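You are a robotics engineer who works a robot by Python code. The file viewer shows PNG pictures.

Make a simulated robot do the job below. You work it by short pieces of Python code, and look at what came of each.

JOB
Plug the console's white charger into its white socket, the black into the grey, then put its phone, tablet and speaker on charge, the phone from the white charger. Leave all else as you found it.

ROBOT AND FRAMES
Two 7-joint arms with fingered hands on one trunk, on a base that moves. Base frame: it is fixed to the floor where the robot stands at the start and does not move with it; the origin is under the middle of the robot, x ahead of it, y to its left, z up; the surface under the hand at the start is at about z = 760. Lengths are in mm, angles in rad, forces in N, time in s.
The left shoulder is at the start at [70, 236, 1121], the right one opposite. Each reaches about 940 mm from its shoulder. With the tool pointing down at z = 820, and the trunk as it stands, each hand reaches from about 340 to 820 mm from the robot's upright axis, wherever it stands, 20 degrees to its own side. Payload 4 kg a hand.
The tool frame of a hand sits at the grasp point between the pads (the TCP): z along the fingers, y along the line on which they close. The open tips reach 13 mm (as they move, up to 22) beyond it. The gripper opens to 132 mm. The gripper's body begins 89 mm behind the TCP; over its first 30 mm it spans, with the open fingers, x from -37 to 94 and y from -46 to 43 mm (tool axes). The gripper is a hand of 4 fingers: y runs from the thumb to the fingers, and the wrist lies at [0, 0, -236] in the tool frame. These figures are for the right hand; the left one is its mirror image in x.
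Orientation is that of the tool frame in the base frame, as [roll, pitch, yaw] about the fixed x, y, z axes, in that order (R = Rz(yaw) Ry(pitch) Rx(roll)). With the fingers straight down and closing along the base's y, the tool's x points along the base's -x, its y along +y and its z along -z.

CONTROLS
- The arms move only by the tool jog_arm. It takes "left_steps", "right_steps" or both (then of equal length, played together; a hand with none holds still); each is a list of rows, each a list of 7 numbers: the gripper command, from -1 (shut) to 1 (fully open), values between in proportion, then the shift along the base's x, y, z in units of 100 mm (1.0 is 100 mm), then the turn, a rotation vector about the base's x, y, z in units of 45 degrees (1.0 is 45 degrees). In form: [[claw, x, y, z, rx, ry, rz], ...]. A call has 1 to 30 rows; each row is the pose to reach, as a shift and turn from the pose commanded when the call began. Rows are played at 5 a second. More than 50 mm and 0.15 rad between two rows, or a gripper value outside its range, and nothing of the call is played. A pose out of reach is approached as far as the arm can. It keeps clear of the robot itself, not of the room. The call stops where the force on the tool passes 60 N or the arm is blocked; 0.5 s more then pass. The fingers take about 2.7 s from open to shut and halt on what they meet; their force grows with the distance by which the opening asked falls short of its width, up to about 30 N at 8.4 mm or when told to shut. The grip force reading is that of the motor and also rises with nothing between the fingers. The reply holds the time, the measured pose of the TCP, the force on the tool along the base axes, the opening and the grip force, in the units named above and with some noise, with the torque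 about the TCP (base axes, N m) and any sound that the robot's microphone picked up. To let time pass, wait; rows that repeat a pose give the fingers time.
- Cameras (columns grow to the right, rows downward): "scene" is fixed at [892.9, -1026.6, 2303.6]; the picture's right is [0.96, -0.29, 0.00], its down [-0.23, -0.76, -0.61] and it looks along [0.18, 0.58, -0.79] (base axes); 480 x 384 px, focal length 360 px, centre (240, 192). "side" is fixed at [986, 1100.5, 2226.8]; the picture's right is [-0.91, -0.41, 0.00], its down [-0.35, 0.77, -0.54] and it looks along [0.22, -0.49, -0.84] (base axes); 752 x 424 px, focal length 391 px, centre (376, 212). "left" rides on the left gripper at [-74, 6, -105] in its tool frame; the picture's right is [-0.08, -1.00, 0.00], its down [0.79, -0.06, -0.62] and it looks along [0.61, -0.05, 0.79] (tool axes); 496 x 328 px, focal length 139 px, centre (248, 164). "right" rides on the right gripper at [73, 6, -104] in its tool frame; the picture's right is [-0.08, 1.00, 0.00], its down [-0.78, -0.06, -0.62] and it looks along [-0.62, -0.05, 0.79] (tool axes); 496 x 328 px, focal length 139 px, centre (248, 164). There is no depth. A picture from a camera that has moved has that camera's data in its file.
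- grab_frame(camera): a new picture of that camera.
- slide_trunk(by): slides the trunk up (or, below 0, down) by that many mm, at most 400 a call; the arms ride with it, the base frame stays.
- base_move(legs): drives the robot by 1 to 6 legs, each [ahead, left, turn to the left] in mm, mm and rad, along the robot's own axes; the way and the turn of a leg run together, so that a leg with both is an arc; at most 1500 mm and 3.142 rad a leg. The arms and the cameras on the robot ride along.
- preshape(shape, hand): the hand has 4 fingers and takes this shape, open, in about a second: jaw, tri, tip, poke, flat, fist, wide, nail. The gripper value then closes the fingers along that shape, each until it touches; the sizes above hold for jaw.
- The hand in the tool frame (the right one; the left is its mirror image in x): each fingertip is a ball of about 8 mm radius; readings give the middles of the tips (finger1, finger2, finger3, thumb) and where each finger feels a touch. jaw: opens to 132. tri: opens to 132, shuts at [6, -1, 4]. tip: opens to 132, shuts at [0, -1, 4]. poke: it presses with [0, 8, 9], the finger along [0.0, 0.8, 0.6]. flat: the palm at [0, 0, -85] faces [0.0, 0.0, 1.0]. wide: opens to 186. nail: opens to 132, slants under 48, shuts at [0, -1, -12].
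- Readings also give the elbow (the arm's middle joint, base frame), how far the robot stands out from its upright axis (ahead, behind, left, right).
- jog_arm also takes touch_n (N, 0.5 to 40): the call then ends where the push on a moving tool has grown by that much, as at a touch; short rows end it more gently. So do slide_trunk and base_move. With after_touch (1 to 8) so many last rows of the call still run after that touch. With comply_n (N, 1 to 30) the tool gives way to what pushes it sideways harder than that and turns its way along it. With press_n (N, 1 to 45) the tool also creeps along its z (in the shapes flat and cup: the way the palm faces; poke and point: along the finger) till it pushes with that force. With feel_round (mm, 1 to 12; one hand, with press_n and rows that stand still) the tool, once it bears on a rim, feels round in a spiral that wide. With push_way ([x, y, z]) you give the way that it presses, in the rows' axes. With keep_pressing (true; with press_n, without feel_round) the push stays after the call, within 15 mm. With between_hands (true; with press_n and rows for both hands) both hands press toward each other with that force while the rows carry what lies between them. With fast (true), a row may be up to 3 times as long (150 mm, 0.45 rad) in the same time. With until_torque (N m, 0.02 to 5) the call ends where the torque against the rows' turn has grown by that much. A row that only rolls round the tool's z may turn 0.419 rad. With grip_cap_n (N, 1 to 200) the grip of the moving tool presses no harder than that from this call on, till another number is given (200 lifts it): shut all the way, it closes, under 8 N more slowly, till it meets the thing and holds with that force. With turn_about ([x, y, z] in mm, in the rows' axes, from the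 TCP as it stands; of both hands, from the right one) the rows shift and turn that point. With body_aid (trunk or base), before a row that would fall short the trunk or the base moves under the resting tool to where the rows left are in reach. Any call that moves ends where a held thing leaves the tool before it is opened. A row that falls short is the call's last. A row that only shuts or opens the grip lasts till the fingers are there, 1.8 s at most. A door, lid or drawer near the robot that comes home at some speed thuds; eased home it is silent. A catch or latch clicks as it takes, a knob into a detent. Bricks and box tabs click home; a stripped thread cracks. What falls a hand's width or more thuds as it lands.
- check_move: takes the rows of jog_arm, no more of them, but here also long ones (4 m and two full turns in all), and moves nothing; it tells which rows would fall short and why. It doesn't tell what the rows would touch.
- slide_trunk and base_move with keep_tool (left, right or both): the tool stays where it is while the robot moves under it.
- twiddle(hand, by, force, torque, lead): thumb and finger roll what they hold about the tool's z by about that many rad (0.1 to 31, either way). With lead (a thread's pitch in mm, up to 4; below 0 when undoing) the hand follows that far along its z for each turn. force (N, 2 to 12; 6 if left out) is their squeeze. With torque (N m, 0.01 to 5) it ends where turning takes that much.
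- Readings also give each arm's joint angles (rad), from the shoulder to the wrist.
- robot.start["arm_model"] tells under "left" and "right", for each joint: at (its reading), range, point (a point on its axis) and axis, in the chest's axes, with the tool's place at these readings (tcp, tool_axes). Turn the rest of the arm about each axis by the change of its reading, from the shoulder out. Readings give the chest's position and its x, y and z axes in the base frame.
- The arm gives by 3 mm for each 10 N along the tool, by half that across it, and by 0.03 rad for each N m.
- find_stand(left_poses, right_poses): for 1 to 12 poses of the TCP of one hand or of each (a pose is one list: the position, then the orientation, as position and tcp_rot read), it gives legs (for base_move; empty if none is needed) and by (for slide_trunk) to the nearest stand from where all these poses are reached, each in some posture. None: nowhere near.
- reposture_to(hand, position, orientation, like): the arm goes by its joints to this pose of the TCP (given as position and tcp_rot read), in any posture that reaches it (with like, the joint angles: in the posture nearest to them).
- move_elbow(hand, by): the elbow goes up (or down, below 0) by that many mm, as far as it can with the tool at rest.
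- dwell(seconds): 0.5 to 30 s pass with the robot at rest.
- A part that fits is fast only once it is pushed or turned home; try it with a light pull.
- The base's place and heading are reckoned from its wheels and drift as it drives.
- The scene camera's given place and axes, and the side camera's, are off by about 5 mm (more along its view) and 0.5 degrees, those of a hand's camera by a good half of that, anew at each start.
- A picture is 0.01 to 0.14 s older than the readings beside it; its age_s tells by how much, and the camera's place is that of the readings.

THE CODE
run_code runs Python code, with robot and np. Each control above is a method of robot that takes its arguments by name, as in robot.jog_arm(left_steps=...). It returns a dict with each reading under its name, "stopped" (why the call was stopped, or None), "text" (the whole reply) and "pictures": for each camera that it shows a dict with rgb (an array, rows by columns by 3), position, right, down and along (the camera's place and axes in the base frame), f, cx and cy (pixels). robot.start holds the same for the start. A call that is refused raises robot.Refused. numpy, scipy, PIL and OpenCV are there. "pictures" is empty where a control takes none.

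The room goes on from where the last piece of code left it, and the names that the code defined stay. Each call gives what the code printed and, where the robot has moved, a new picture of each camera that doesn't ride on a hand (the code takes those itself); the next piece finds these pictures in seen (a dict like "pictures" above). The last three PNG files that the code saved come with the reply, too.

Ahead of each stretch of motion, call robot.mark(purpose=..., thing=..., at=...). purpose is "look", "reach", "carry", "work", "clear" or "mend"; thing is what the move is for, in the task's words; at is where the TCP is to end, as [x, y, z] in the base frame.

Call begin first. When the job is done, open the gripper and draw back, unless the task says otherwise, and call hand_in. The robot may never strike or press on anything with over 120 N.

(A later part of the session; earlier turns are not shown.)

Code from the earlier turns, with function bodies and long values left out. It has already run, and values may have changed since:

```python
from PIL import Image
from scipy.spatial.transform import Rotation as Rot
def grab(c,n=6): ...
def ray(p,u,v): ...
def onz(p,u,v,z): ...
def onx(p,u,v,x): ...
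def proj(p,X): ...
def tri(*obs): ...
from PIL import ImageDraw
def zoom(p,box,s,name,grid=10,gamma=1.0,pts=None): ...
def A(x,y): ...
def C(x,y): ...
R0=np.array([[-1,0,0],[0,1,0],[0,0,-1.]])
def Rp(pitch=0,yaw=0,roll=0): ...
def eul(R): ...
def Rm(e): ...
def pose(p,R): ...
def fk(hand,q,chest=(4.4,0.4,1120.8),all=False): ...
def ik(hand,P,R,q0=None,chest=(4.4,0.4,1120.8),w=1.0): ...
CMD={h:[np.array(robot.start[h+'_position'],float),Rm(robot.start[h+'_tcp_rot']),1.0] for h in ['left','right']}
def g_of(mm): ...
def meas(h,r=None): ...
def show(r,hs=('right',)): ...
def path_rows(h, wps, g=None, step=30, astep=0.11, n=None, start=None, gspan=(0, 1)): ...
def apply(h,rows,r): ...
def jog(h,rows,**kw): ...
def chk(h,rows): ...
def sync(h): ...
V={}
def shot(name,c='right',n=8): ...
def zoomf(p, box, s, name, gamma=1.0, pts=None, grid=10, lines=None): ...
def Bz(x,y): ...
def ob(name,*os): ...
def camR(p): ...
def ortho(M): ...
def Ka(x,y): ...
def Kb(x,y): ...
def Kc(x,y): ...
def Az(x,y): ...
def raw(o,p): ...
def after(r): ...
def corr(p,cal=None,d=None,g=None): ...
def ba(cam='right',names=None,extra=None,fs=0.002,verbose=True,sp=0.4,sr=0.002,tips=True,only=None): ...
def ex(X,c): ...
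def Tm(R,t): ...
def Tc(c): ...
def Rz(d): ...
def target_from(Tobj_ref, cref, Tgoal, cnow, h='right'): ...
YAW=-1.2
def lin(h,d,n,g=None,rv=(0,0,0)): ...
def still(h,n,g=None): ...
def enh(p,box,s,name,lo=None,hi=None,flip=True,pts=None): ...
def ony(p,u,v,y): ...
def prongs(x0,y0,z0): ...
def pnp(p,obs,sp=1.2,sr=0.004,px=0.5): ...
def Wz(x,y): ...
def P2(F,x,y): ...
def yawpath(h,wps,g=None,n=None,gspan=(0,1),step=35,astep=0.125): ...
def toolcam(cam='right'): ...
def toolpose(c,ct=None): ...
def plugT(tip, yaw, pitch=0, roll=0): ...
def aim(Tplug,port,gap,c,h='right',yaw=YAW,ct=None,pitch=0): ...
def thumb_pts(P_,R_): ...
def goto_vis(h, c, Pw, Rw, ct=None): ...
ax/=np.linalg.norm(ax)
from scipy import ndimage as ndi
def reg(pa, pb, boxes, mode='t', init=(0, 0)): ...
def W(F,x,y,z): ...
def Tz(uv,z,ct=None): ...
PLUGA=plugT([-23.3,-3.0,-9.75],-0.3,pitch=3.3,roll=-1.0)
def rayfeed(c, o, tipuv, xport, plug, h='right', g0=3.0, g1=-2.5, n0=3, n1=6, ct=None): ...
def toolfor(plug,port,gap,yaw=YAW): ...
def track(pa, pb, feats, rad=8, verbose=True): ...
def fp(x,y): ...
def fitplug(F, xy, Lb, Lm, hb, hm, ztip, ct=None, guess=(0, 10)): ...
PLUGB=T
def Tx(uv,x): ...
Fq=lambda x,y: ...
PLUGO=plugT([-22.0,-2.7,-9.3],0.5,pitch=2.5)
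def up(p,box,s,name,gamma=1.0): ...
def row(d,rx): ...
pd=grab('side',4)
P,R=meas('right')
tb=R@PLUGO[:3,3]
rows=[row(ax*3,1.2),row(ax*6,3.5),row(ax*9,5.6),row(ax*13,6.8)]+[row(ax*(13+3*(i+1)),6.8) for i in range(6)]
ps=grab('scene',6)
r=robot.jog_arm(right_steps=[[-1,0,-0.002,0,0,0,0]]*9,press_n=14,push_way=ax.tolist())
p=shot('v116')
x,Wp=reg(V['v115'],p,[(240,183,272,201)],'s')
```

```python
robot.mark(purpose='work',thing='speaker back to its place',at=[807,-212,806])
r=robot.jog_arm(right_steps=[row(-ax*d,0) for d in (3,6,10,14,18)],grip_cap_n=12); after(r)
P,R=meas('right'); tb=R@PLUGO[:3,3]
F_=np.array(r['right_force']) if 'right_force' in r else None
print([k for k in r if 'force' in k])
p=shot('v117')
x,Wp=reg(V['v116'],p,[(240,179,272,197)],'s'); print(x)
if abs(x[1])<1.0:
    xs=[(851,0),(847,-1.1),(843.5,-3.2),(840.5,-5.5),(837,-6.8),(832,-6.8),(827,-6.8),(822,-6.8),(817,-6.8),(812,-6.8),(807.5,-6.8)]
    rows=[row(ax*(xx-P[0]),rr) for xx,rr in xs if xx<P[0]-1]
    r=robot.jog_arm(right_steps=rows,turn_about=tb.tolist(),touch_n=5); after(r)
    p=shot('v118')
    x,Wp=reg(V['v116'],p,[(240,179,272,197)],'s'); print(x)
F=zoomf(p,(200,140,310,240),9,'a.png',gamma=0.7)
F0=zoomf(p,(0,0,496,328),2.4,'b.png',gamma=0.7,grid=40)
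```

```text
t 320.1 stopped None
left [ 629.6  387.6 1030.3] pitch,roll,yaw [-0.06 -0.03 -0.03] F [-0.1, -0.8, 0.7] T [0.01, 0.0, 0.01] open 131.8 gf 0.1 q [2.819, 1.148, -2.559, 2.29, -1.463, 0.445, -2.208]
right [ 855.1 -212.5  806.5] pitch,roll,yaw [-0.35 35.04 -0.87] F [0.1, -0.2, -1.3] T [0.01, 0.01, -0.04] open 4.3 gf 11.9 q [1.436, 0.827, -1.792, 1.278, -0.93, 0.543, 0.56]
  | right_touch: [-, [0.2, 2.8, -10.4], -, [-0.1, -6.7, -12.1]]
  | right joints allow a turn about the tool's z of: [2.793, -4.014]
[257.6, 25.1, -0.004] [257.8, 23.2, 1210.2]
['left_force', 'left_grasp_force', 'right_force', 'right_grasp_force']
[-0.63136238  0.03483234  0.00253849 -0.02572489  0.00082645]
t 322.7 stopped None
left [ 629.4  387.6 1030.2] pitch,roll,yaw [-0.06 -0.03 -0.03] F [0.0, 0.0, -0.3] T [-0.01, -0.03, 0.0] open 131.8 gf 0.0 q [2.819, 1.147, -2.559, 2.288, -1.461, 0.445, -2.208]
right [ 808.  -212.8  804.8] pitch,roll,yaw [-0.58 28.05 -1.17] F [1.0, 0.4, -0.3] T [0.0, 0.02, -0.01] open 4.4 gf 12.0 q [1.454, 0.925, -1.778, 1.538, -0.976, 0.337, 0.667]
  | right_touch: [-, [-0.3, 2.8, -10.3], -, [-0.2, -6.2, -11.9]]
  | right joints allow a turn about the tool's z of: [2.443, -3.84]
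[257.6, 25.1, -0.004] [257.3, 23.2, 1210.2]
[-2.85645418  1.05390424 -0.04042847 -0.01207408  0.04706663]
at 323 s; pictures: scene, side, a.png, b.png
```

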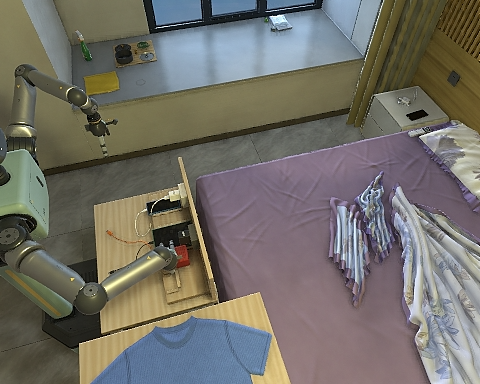

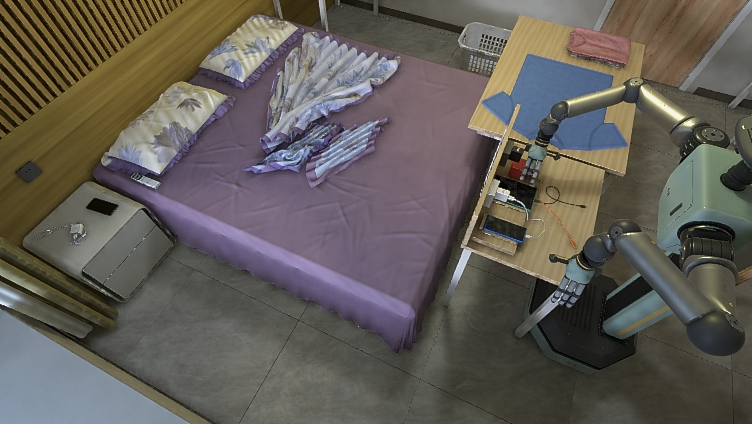

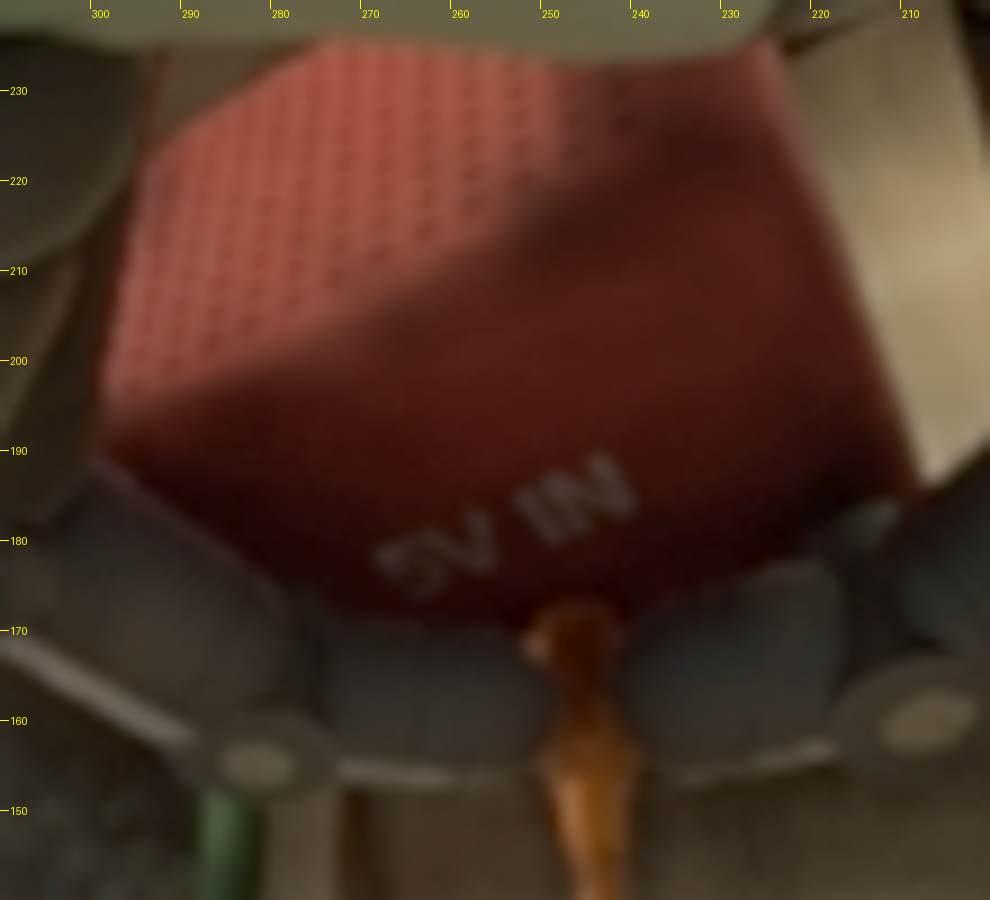

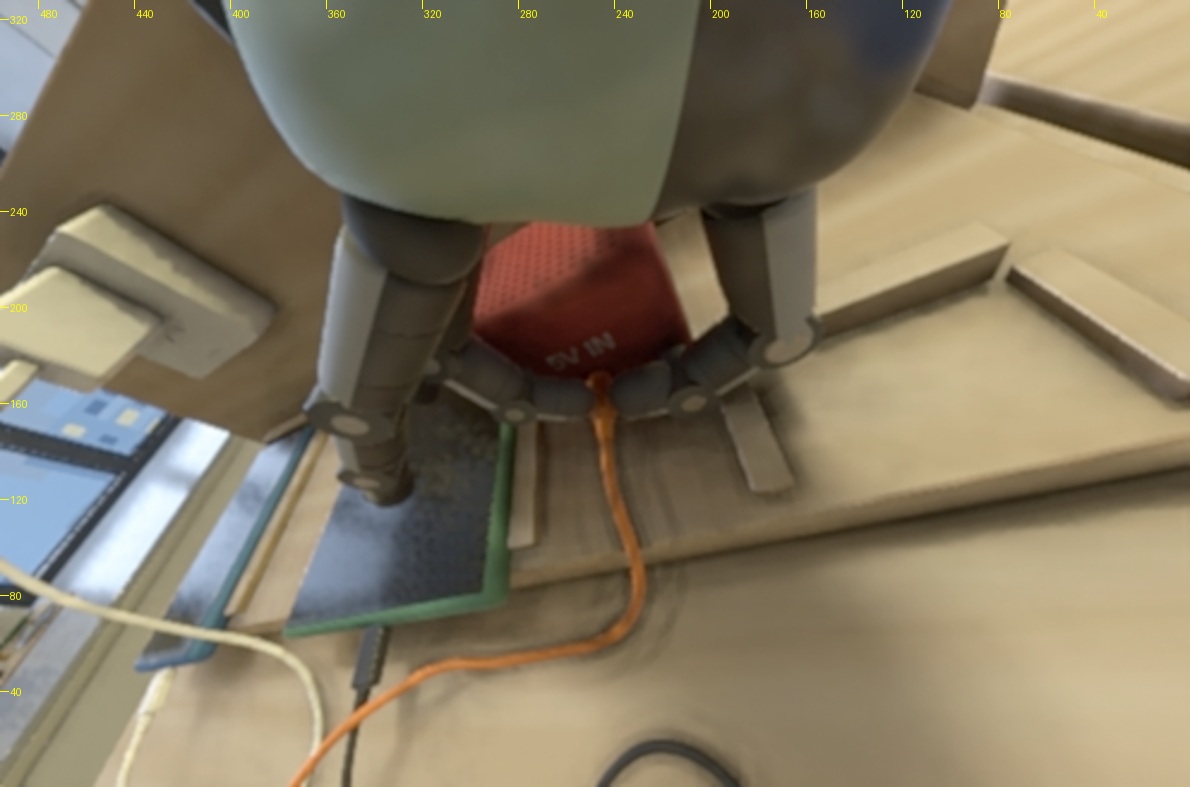

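```python
c=V['v115']
# rectify the charger's rear face
def rect_x(c,x,y0,y1,z0,z1,s,name,gamma=0.6):
    ys=np.arange(y0,y1,-1/s); zs=np.arange(z1,z0,-1/s)
    Y,Z=np.meshgrid(ys,zs); Pw=np.stack([np.full_like(Y,x)+0.021*(Y+193),Y,Z],-1)
    M=np.array([c['right'],c['down'],c['along']]); Q=(Pw-c['position'])@M.T
    u=c['cx']+c['f']*Q[...,0]/Q[...,2]-.5; v=c['cy']+c['f']*Q[...,1]/Q[...,2]-.5
    a=np.stack([ndi.map_coordinates(c['rgb'][...,k].astype(float),[v,u],order=3,mode='constant') for k in range(3)],-1).clip(0,255)
    im=Image.fromarray((255*(a/255)**gamma).astype(np.uint8)); d=ImageDraw.Draw(im)
    for y in range(int(y1)//10*10+10,int(y0),10): d.line([((y0-y)*s,0),((y0-y)*s,8)],fill=(255,255,0)); d.text(((y0-y)*s+2,8),str(y),fill=(255,255,0))
    for z in range(int(z0)//10*10+10,int(z1),10): d.line([(0,(z1-z)*s),(8,(z1-z)*s)],fill=(255,255,0)); d.text((10,(z1-z)*s-5),str(z),fill=(255,255,0))
    im.save(name)
rect_x(corr(c),875,-165,-225,890,970,11,'a.png')
pd=grab('side',8); V['d119']=pd; up(pd,(510,160,610,260),9,'b.png')
ps=grab('scene',8); V['s119']=ps; up(ps,(90,205,190,295),10,'c.png')
```

```text
at 323 s; pictures: a.png, b.png, c.png
```

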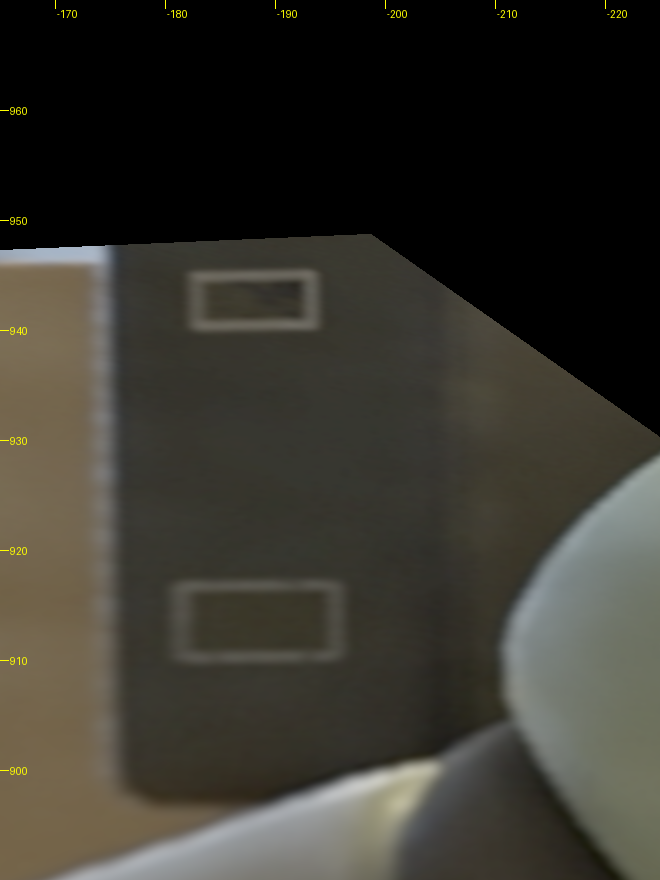

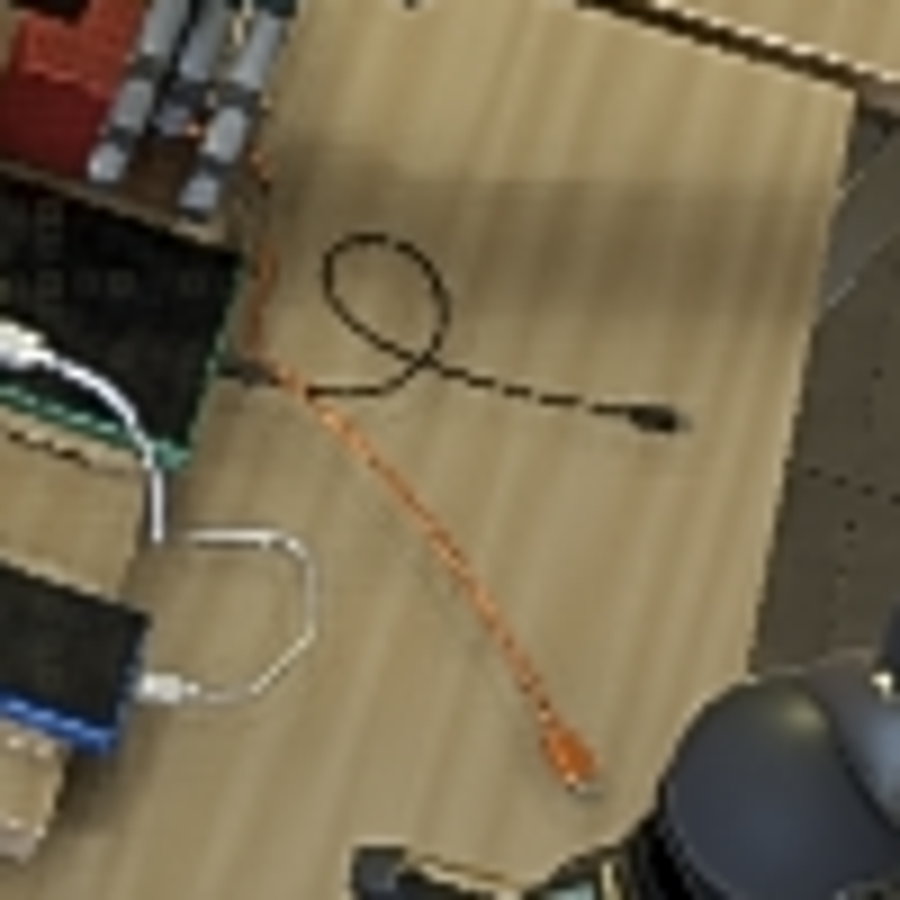

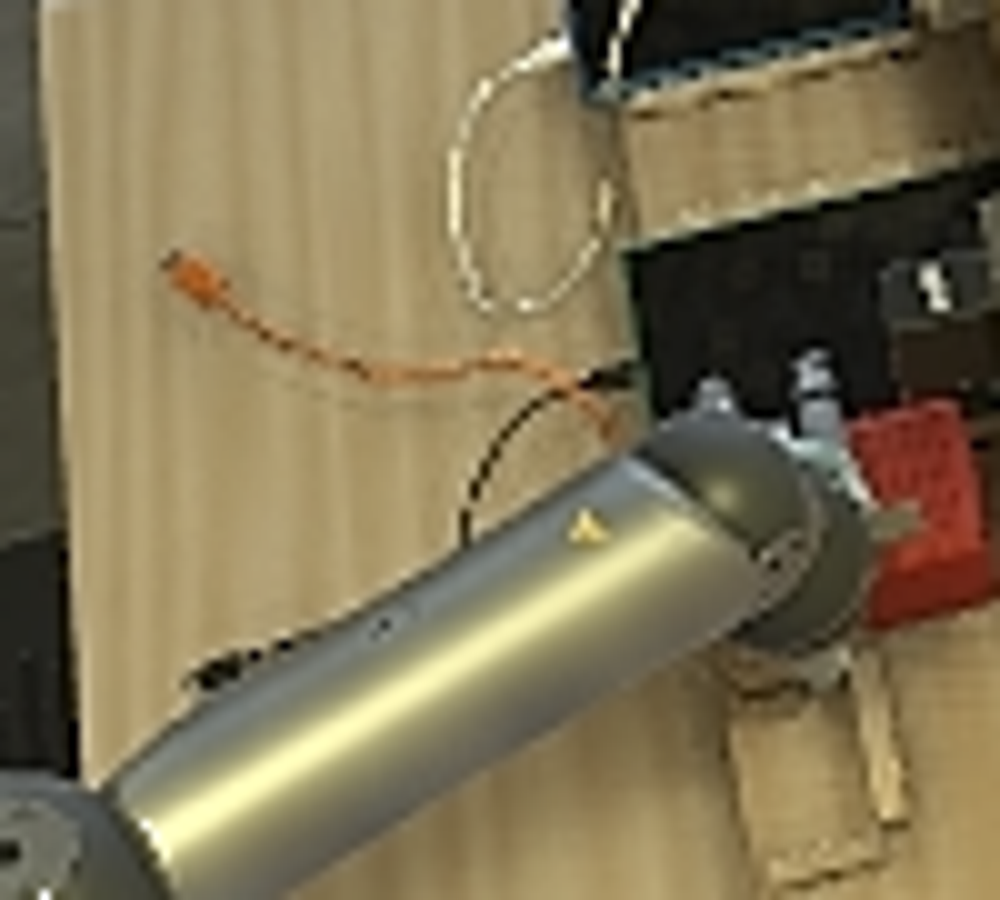

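```python
def fx(p,box,s,x,y,z): 
    try: c=corr(p)
    except Exception as e: c=p
    return onz(c,box[0]+x/s,box[1]+y/s,z)
for nm,(x,y) in dict(oRear=(550,728),oBody=(570,760),oTip=(592,795),bRear=(630,412),bBody=(655,417),bTip=(690,425)).items(): print('side',nm,onz(V['d119'],510+x/9,160+y/9,765).round(1))
for nm,(x,y) in dict(oRear=(222,300),oBody=(195,280),oTip=(165,258),bRear=(245,662),bBody=(218,673),bTip=(188,686)).items(): print('scene',nm,onz(V['s119'],90+x/10,205+y/10,765).round(1))
print(PLUGA.round(2)); print(PLUGB.round(2))
```

```text
side oRear [558.8  30.8 765. ]
side oBody [547.4  44.5 765. ]
side oTip [535.   59.1 765. ]
side bRear [ 551.9 -169.4  765. ]
side bBody [ 540.  -171.5  765. ]
side bTip [ 523.4 -173.7  765. ]
scene oRear [559.6  34.5 765. ]
scene oBody [547.8  50.1 765. ]
scene oTip [534.6  67.5 765. ]
scene bRear [ 552.9 -165.   765. ]
scene bBody [ 540.6 -166.9  765. ]
scene bTip [ 526.9 -169.4  765. ]
[[-1.00e+00 -1.00e-02  6.00e-02 -2.33e+01]
 [-0.00e+00  1.00e+00  2.00e-02 -3.00e+00]
 [-6.00e-02  2.00e-02 -1.00e+00 -9.75e+00]
 [ 0.00e+00  0.00e+00  0.00e+00  1.00e+00]]
[[-1.000e+00 -1.000e-02  7.000e-02 -2.066e+01]
 [-1.000e-02  1.000e+00  0.000e+00 -2.990e+00]
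 [-7.000e-02  0.000e+00 -1.000e+00 -6.790e+00]
 [ 0.000e+00  0.000e+00  0.000e+00  1.000e+00]]
at 323 s; pictures: none, as the robot has not moved
```

```python
sync('right'); CMD['right'][2]=-1
P,R=meas('right')
robot.mark(purpose='clear',thing='speaker cable plug in the speaker',at=[795,-225,850])
up_=-R[:,2]
g20=g_of(22)
CMD['right'][2]=g20
rows=[[g20,0,0,0,0,0,0]]+path_rows('right',[(P+up_*22,R),(P+up_*45+np.array([-8,0,5]),R)],n=4)
print(chk('right',rows) if False else '')
r=jog('right',rows,grip_cap_n=22)
p=shot('v120')
robot.mark(purpose='reach',thing='speaker cable wide plug',at=[548,47,795])
rows=yawpath('right',[((755,-205,880),(0,12,18)),((660,-95,885),(0,60,4)),((565,25,840),(0,115,0.7)),((547.6,47,795),(0,129,0.7))],g=g_of(28))
print(len(rows)); print(robot.check_move(right_steps=rows)['text'][:400])
F=zoomf(p,(0,0,496,328),2.4,'a.png',gamma=0.7,grid=40)
```

```text
t 325.4 stopped None
right [ 800.9 -233.3  851.4] pitch,roll,yaw [-0.58 28.05 -1.17] F [0.4, 0.8, 0.2] T [0.02, 0.04, -0.04] open 22.5 gf 0.0 q [1.527, 1.004, -1.747, 1.6, -1.068, 0.372, 0.663]
  | right joints allow a turn about the tool's z of: [2.443, -3.84]
23
every row is in reach
right fingertips at the last pose, as now bent (base frame): [[485.0, -33.0, 806.0], [532.0, 35.0, 807.0], [453.0, 0.0, 809.0], [563.0, 60.0, 808.0]]
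at 325 s; pictures: scene, side, a.png
```

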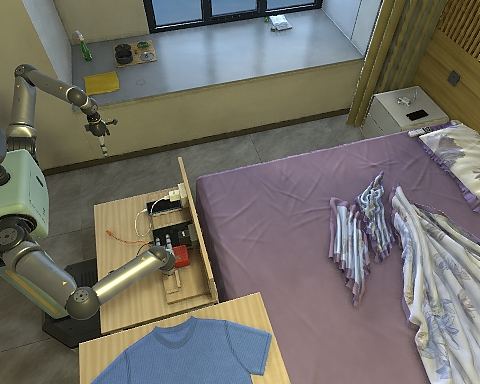

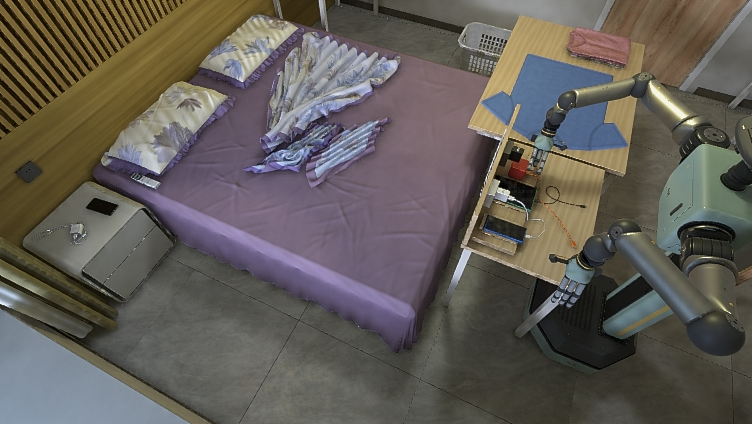

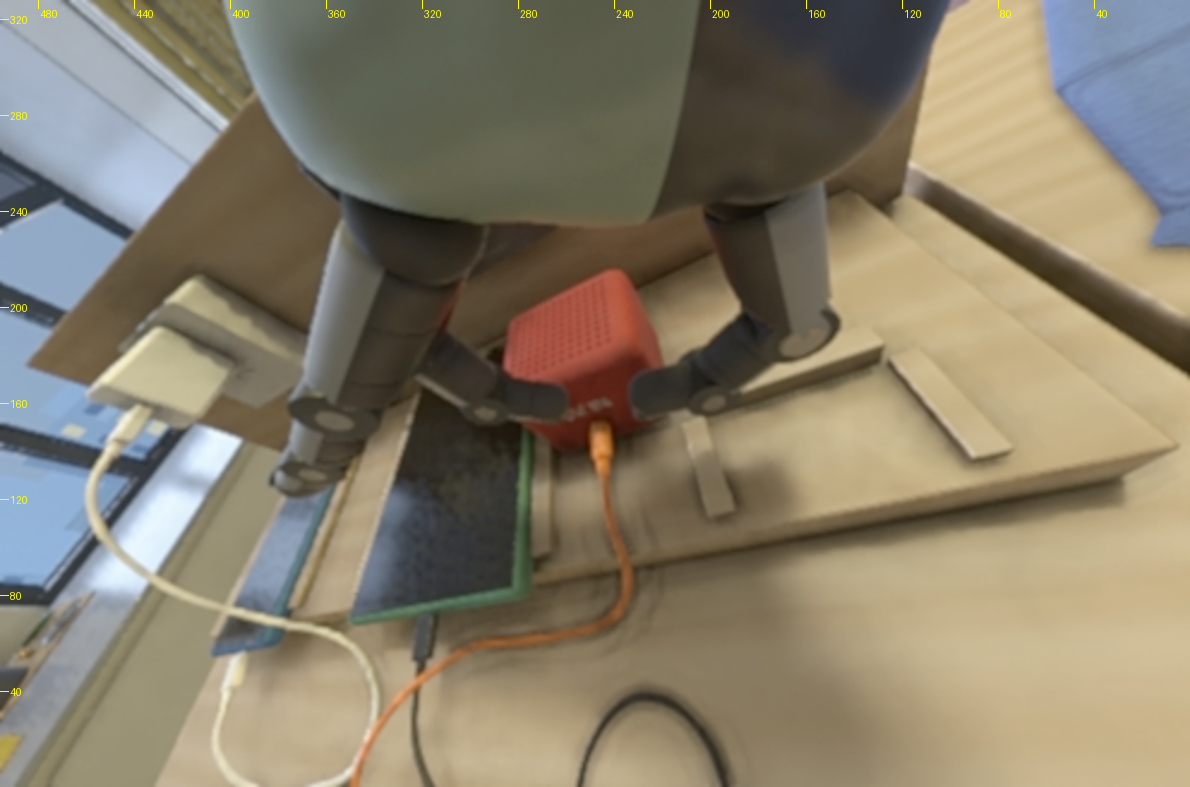

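```python
r=jog('right',rows)
p=shot('v121')
F=zoomf(p,(190,90,310,200),8,'a.png',gamma=0.9)
F0=zoomf(p,(0,0,496,328),2.4,'b.png',gamma=0.8,grid=40)
```

```text
t 330.4 stopped None
right [547.9  48.6 796.6] pitch,roll,yaw [  0.17   1.01 129.24] F [-0.2, 0.0, 0.5] T [0.03, -0.01, 0.0] open 26.4 gf 0.1 q [1.681, -0.03, -2.009, 2.119, -1.133, -0.117, -0.161]
  | right joints allow a turn about the tool's z of: [3.142, -2.967]
at 330 s; pictures: scene, side, a.png, b.png
```

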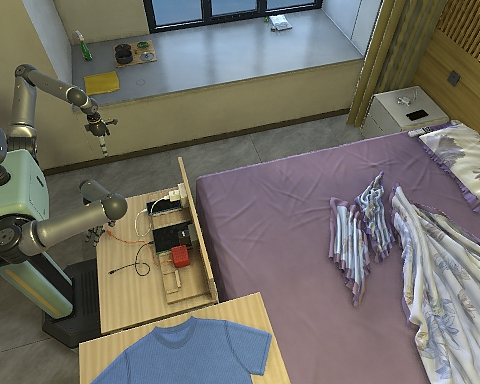

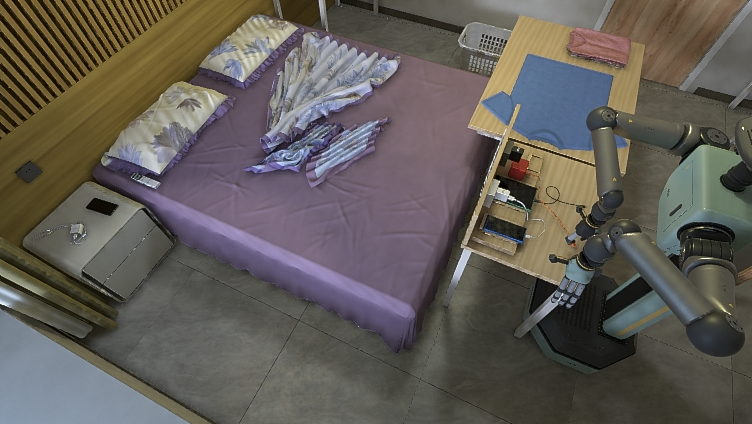

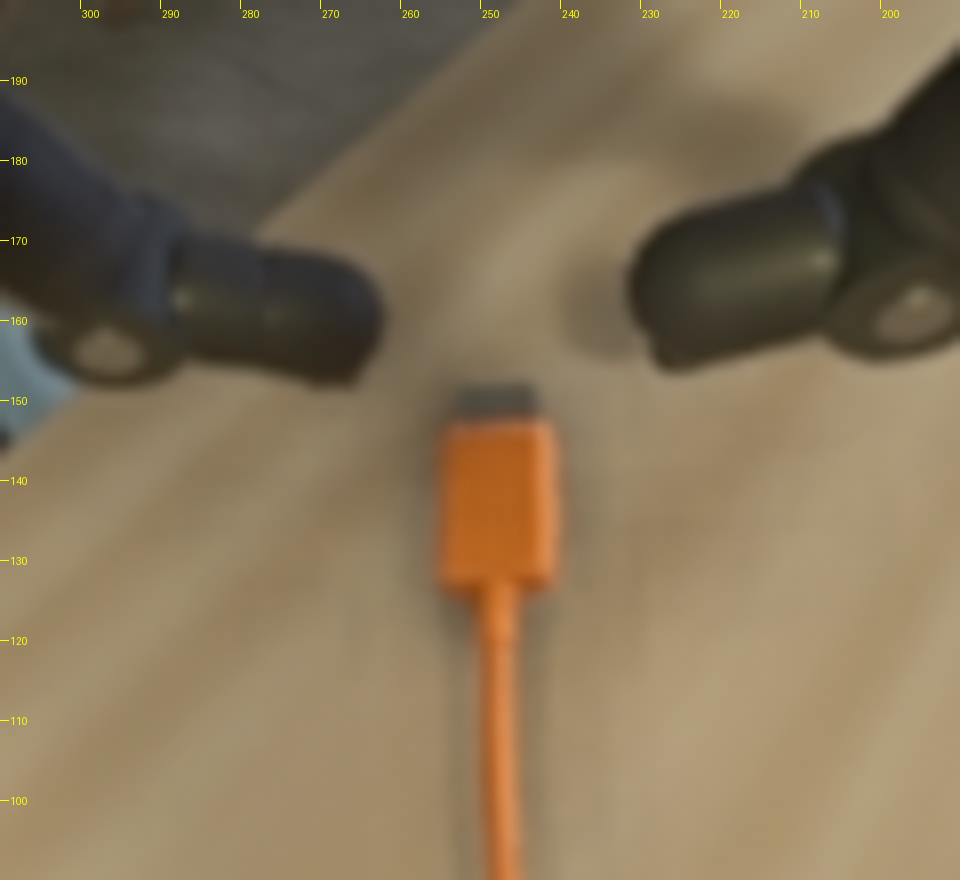

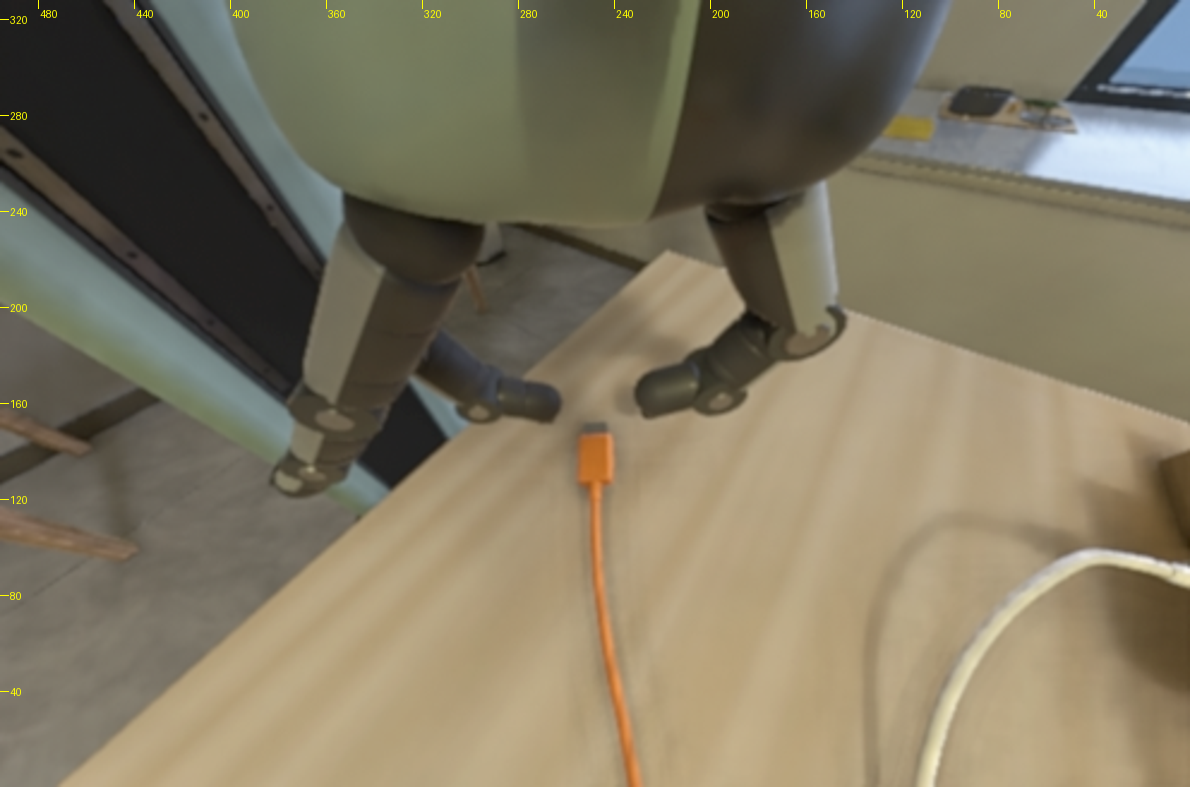

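```python
c=corr(V['v121']); Tp=toolpose(c); Ti=np.linalg.inv(Tp)
pts={}
for nm,(x,y,z) in dict(sl=(443,424,769.2),sr=(553,420,769.2),rl=(440,582,769.2),rr=(556,578,769.2),tl=(457,386,767.2),tr=(535,384,767.2),cord=(505,870,763)).items():
    q=W(F,x,y,z); pts[nm]=q; print(nm,q.round(1),(Ti@np.r_[q,1])[:3].round(1))
print(Tp[:3,3], meas('right')[0])
```

```text
sl [536.3  51.2 769.2] [-8.9  6.7 28. ]
sr [549.2  60.8 769.2] [-8.2 -9.4 27.8]
rl [550.6  31.5 769.2] [15.4  8.1 28. ]
rr [562.8  40.7 769.2] [16.  -7.2 27.7]
tl [533.3  58.7 767.2] [-16.6   4.3  30. ]
tr [542.8  65.6 767.2] [-16.   -7.5  29.8]
cord [576.4   9.2 763. ] [49.  2. 34.]
[547.49812892  48.71068561 797.08247056] [547.9  48.6 796.6]
at 330 s; pictures: none, as the robot has not moved
```

```python
P,R=CMD['right'][:2]
Pm=meas('right')[0]
d=Tp[:3,:3]@np.array([4.5,1.5,0]); 
tgt=P+d; tgt[2]=P[2]-(Pm[2]-760.0)
robot.mark(purpose='reach',thing='speaker cable wide plug',at=np.round(tgt).tolist())
rows=yawpath('right',[((tgt[0],tgt[1],tgt[2]+14),(0,126,0.5)),(tgt,(0,126,0.5))],n=6)
r=jog('right',rows)
r=jog('right',still('right',3),press_n=4)
p=shot('v122',n=4)
F=zoomf(p,(190,110,310,210),8,'a.png',gamma=0.9)
```

```text
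t 331.9 stopped None
right [548.5  42.5 759.1] pitch,roll,yaw [-6.0000e-02  9.5000e-01  1.2585e+02] F [0.4, 0.2, 0.4] T [0.02, 0.01, 0.02] open 26.4 gf 0.0 q [1.602, -0.035, -2.079, 2.061, -1.103, -0.188, -0.161]
  | right joints allow a turn about the tool's z of: [3.142, -2.967]
t 333.0 stopped None
right [548.9  42.8 757.9] pitch,roll,yaw [-6.0000e-02  8.4000e-01  1.2585e+02] F [0.8, -0.9, 4.1] T [0.03, -0.03, 0.02] open 27.0 gf 0.0 q [1.597, -0.037, -2.082, 2.056, -1.101, -0.194, -0.164]
  | left_mean force: [0.0, -0.07, -0.24]
  | right_mean force: [0.25, -0.46, 2.07]
  | right_touch: [-, [0.3, 17.1, -3.3], -, [0.9, -23.4, -3.4]]
  | right joints allow a turn about the tool's z of: [3.142, -2.967]
at 333 s; pictures: scene, side, a.png
```

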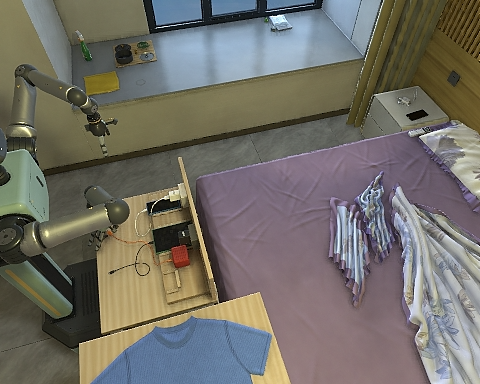

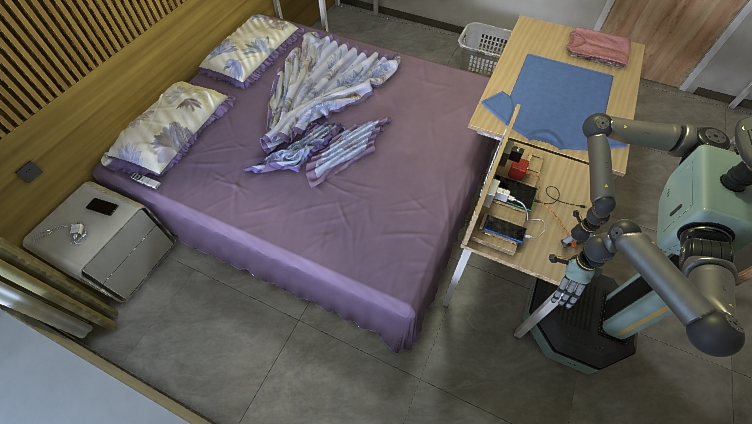

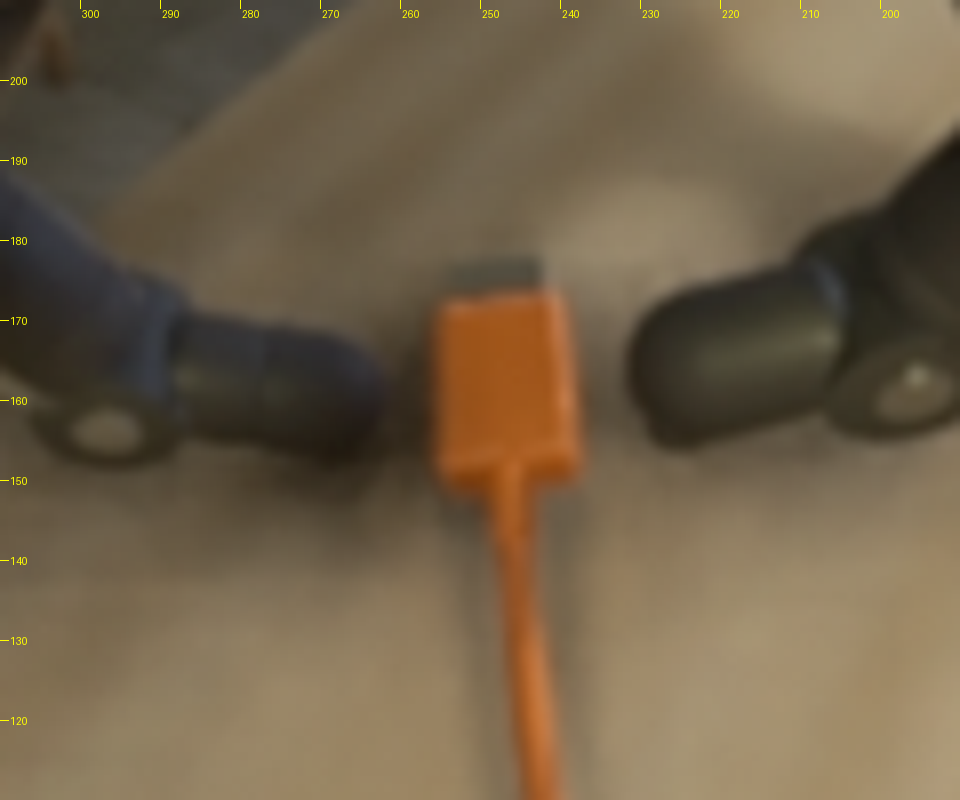

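```python
r=jog('right',still('right',2,-1),press_n=4,grip_cap_n=26)
print(r['right_fingertips'])
robot.mark(purpose='carry',thing='speaker cable wide plug',at=[549,43,790])
sync('right')
r=jog('right',[[-1,0,0,z/100,0,0,0] for z in (5,12,21,32)])
print(r['right_fingertips'])
p=shot('v123')
F=zoomf(p,(210,130,290,200),12,'a.png',gamma=0.9)
```

```text
t 333.9 stopped None
right [548.8  44.  756.2] pitch,roll,yaw [-6.0000e-02  8.4000e-01  1.2585e+02] F [0.7, 0.2, 4.7] T [-0.02, -0.03, 0.0] open 14.8 gf 5.1 q [1.597, -0.037, -2.082, 2.054, -1.101, -0.194, -0.164]
  | left_mean force: [0.19, -0.29, -0.09]
  | right_mean force: [0.44, 0.34, 3.83]
  | right_touch: [[22.9, 99.0, -2.3], [-0.1, 8.3, -7.9], -, [0.0, -16.1, -5.4]]
  | right joints allow a turn about the tool's z of: [3.142, -2.967]
[[23.1, 99.2, -8.7], [-0.3, 14.3, -10.7], [-23.4, 102.3, -12.1], [0.1, -18.0, -13.2]]
t 335.2 stopped None
right [547.3  44.7 788. ] pitch,roll,yaw [ -0.     0.95 125.8 ] F [0.0, -0.7, -0.3] T [-0.02, -0.03, 0.01] open 9.7 gf 25.7 q [1.655, -0.021, -2.021, 2.112, -1.14, -0.14, -0.12]
  | right_touch: [-, [0.6, 7.1, -7.8], -, [-1.1, -9.4, -8.7]]
  | right joints allow a turn about the tool's z of: [3.142, -2.967]
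[[23.3, 81.9, 2.3], [0.6, 11.5, -10.8], [-23.2, 81.8, 2.4], [0.1, -15.2, -12.7]]
at 335 s; pictures: scene, side, a.png
```

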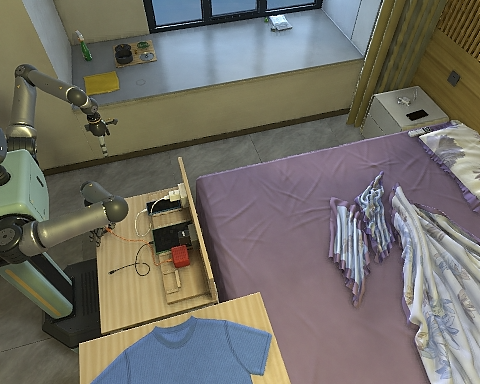

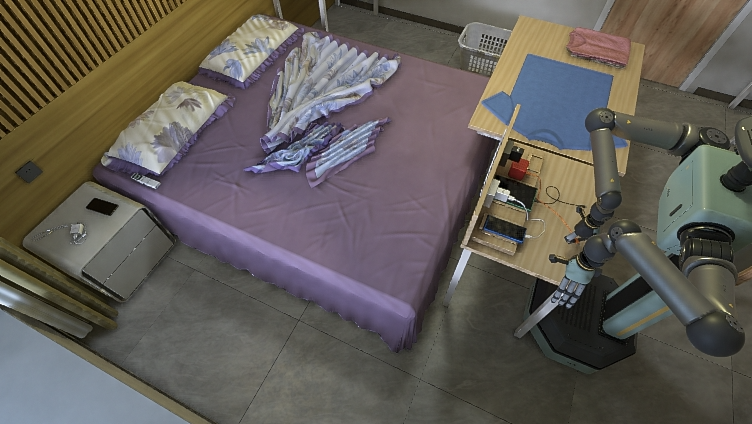

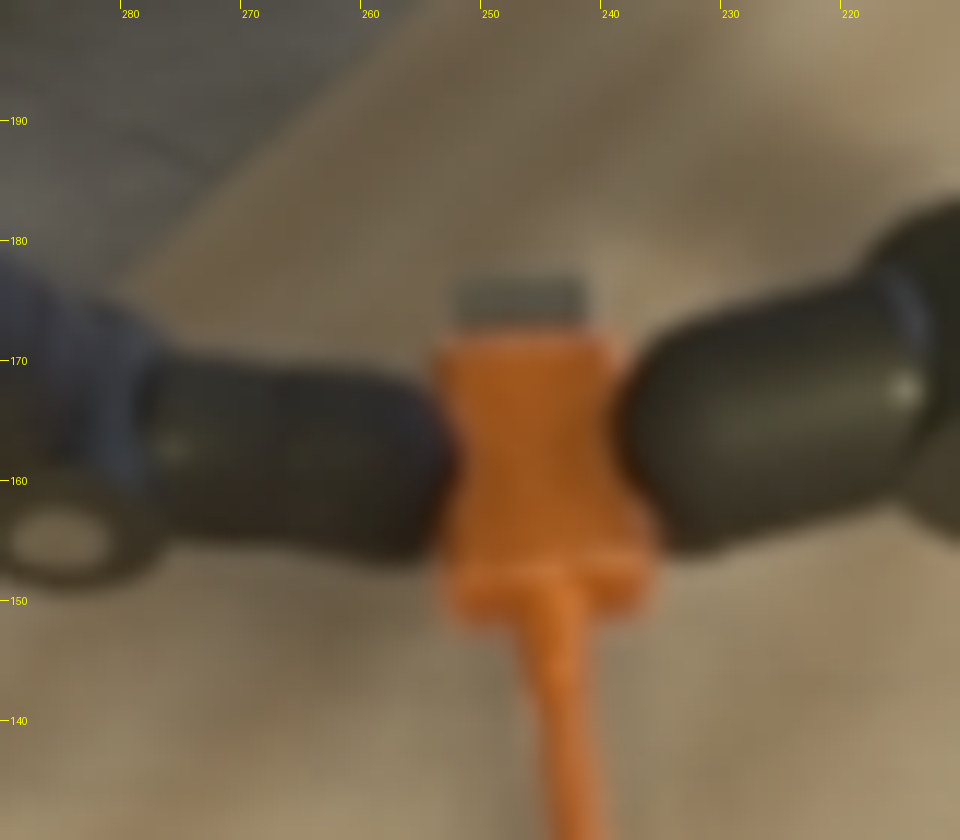

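```python
PLUGA2=fitplug(F,[(520,279),(523,335),(552,568)],23.5,8.3,8.5,4.5,-9.0,guess=(0,0))
Pt,Rt=toolfor(PLUGA,[874,-191,915],22)
print(Pt.round(1),Rot.from_matrix(Rt@R0.T).as_euler('xyz',degrees=True).round(1))
robot.mark(purpose='carry',thing='speaker cable wide plug',at=np.round(Pt).tolist())
Rt=Rp(0,YAW,0.3); Pt=np.array([874,-191,915])-Rt@PLUGA2[:3,3]-ax*22
rows=path_rows('right',[((580,5,835),Rp(0,108,0.5)),((660,-100,890),Rp(0,55,0.3)),((755,-178,908),Rp(0,10,0.3)),(Pt,Rt)],step=30,astep=0.115)
print(len(rows),Pt.round(1)); print(robot.check_move(right_steps=rows)['text'][:300])
r=jog('right',rows)
p=shot('v124')
F=zoomf(p,(200,130,300,230),9,'a.png',gamma=0.6)
F0=zoomf(p,(0,0,496,328),2.4,'b.png',gamma=0.7,grid=40)
pd=grab('side',4); up(pd,(480,130,600,250),8,'c.png')
```

```text
tip [-18.1  -2.9  -9. ] yaw,pitch [-0.3 -4.7] res [ 0.2 -0.1 -0.2  0.2  0.  -0.1  0. ]
[ 828.2 -187.   906.7] [ 1.   3.3 -0.9]
25 [ 834.  -187.2  906. ]
every row is in reach
right fingertips at the last pose, as now bent (base frame): [[812.0, -107.0, 902.0], [834.0, -177.0, 916.0], [858.0, -108.0, 904.0], [833.0, -205.0, 918.0]]
t 340.8 stopped None
right [ 831.9 -188.1  905.2] pitch,roll,yaw [ 0.23 -0.09 -0.78] F [0.6, -0.3, -0.6] T [0.0, 0.03, -0.01] open 9.7 gf 26.0 q [1.88, 0.564, -2.033, 1.581, -1.269, 0.25, 1.009]
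  | right_touch: [-, [0.3, 7.1, -8.0], -, [0.0, -9.2, -9.3]]
  | right joints allow a turn about the tool's z of: [1.92, -4.189]
at 341 s; pictures: scene, side, a.png, b.png, c.png
```

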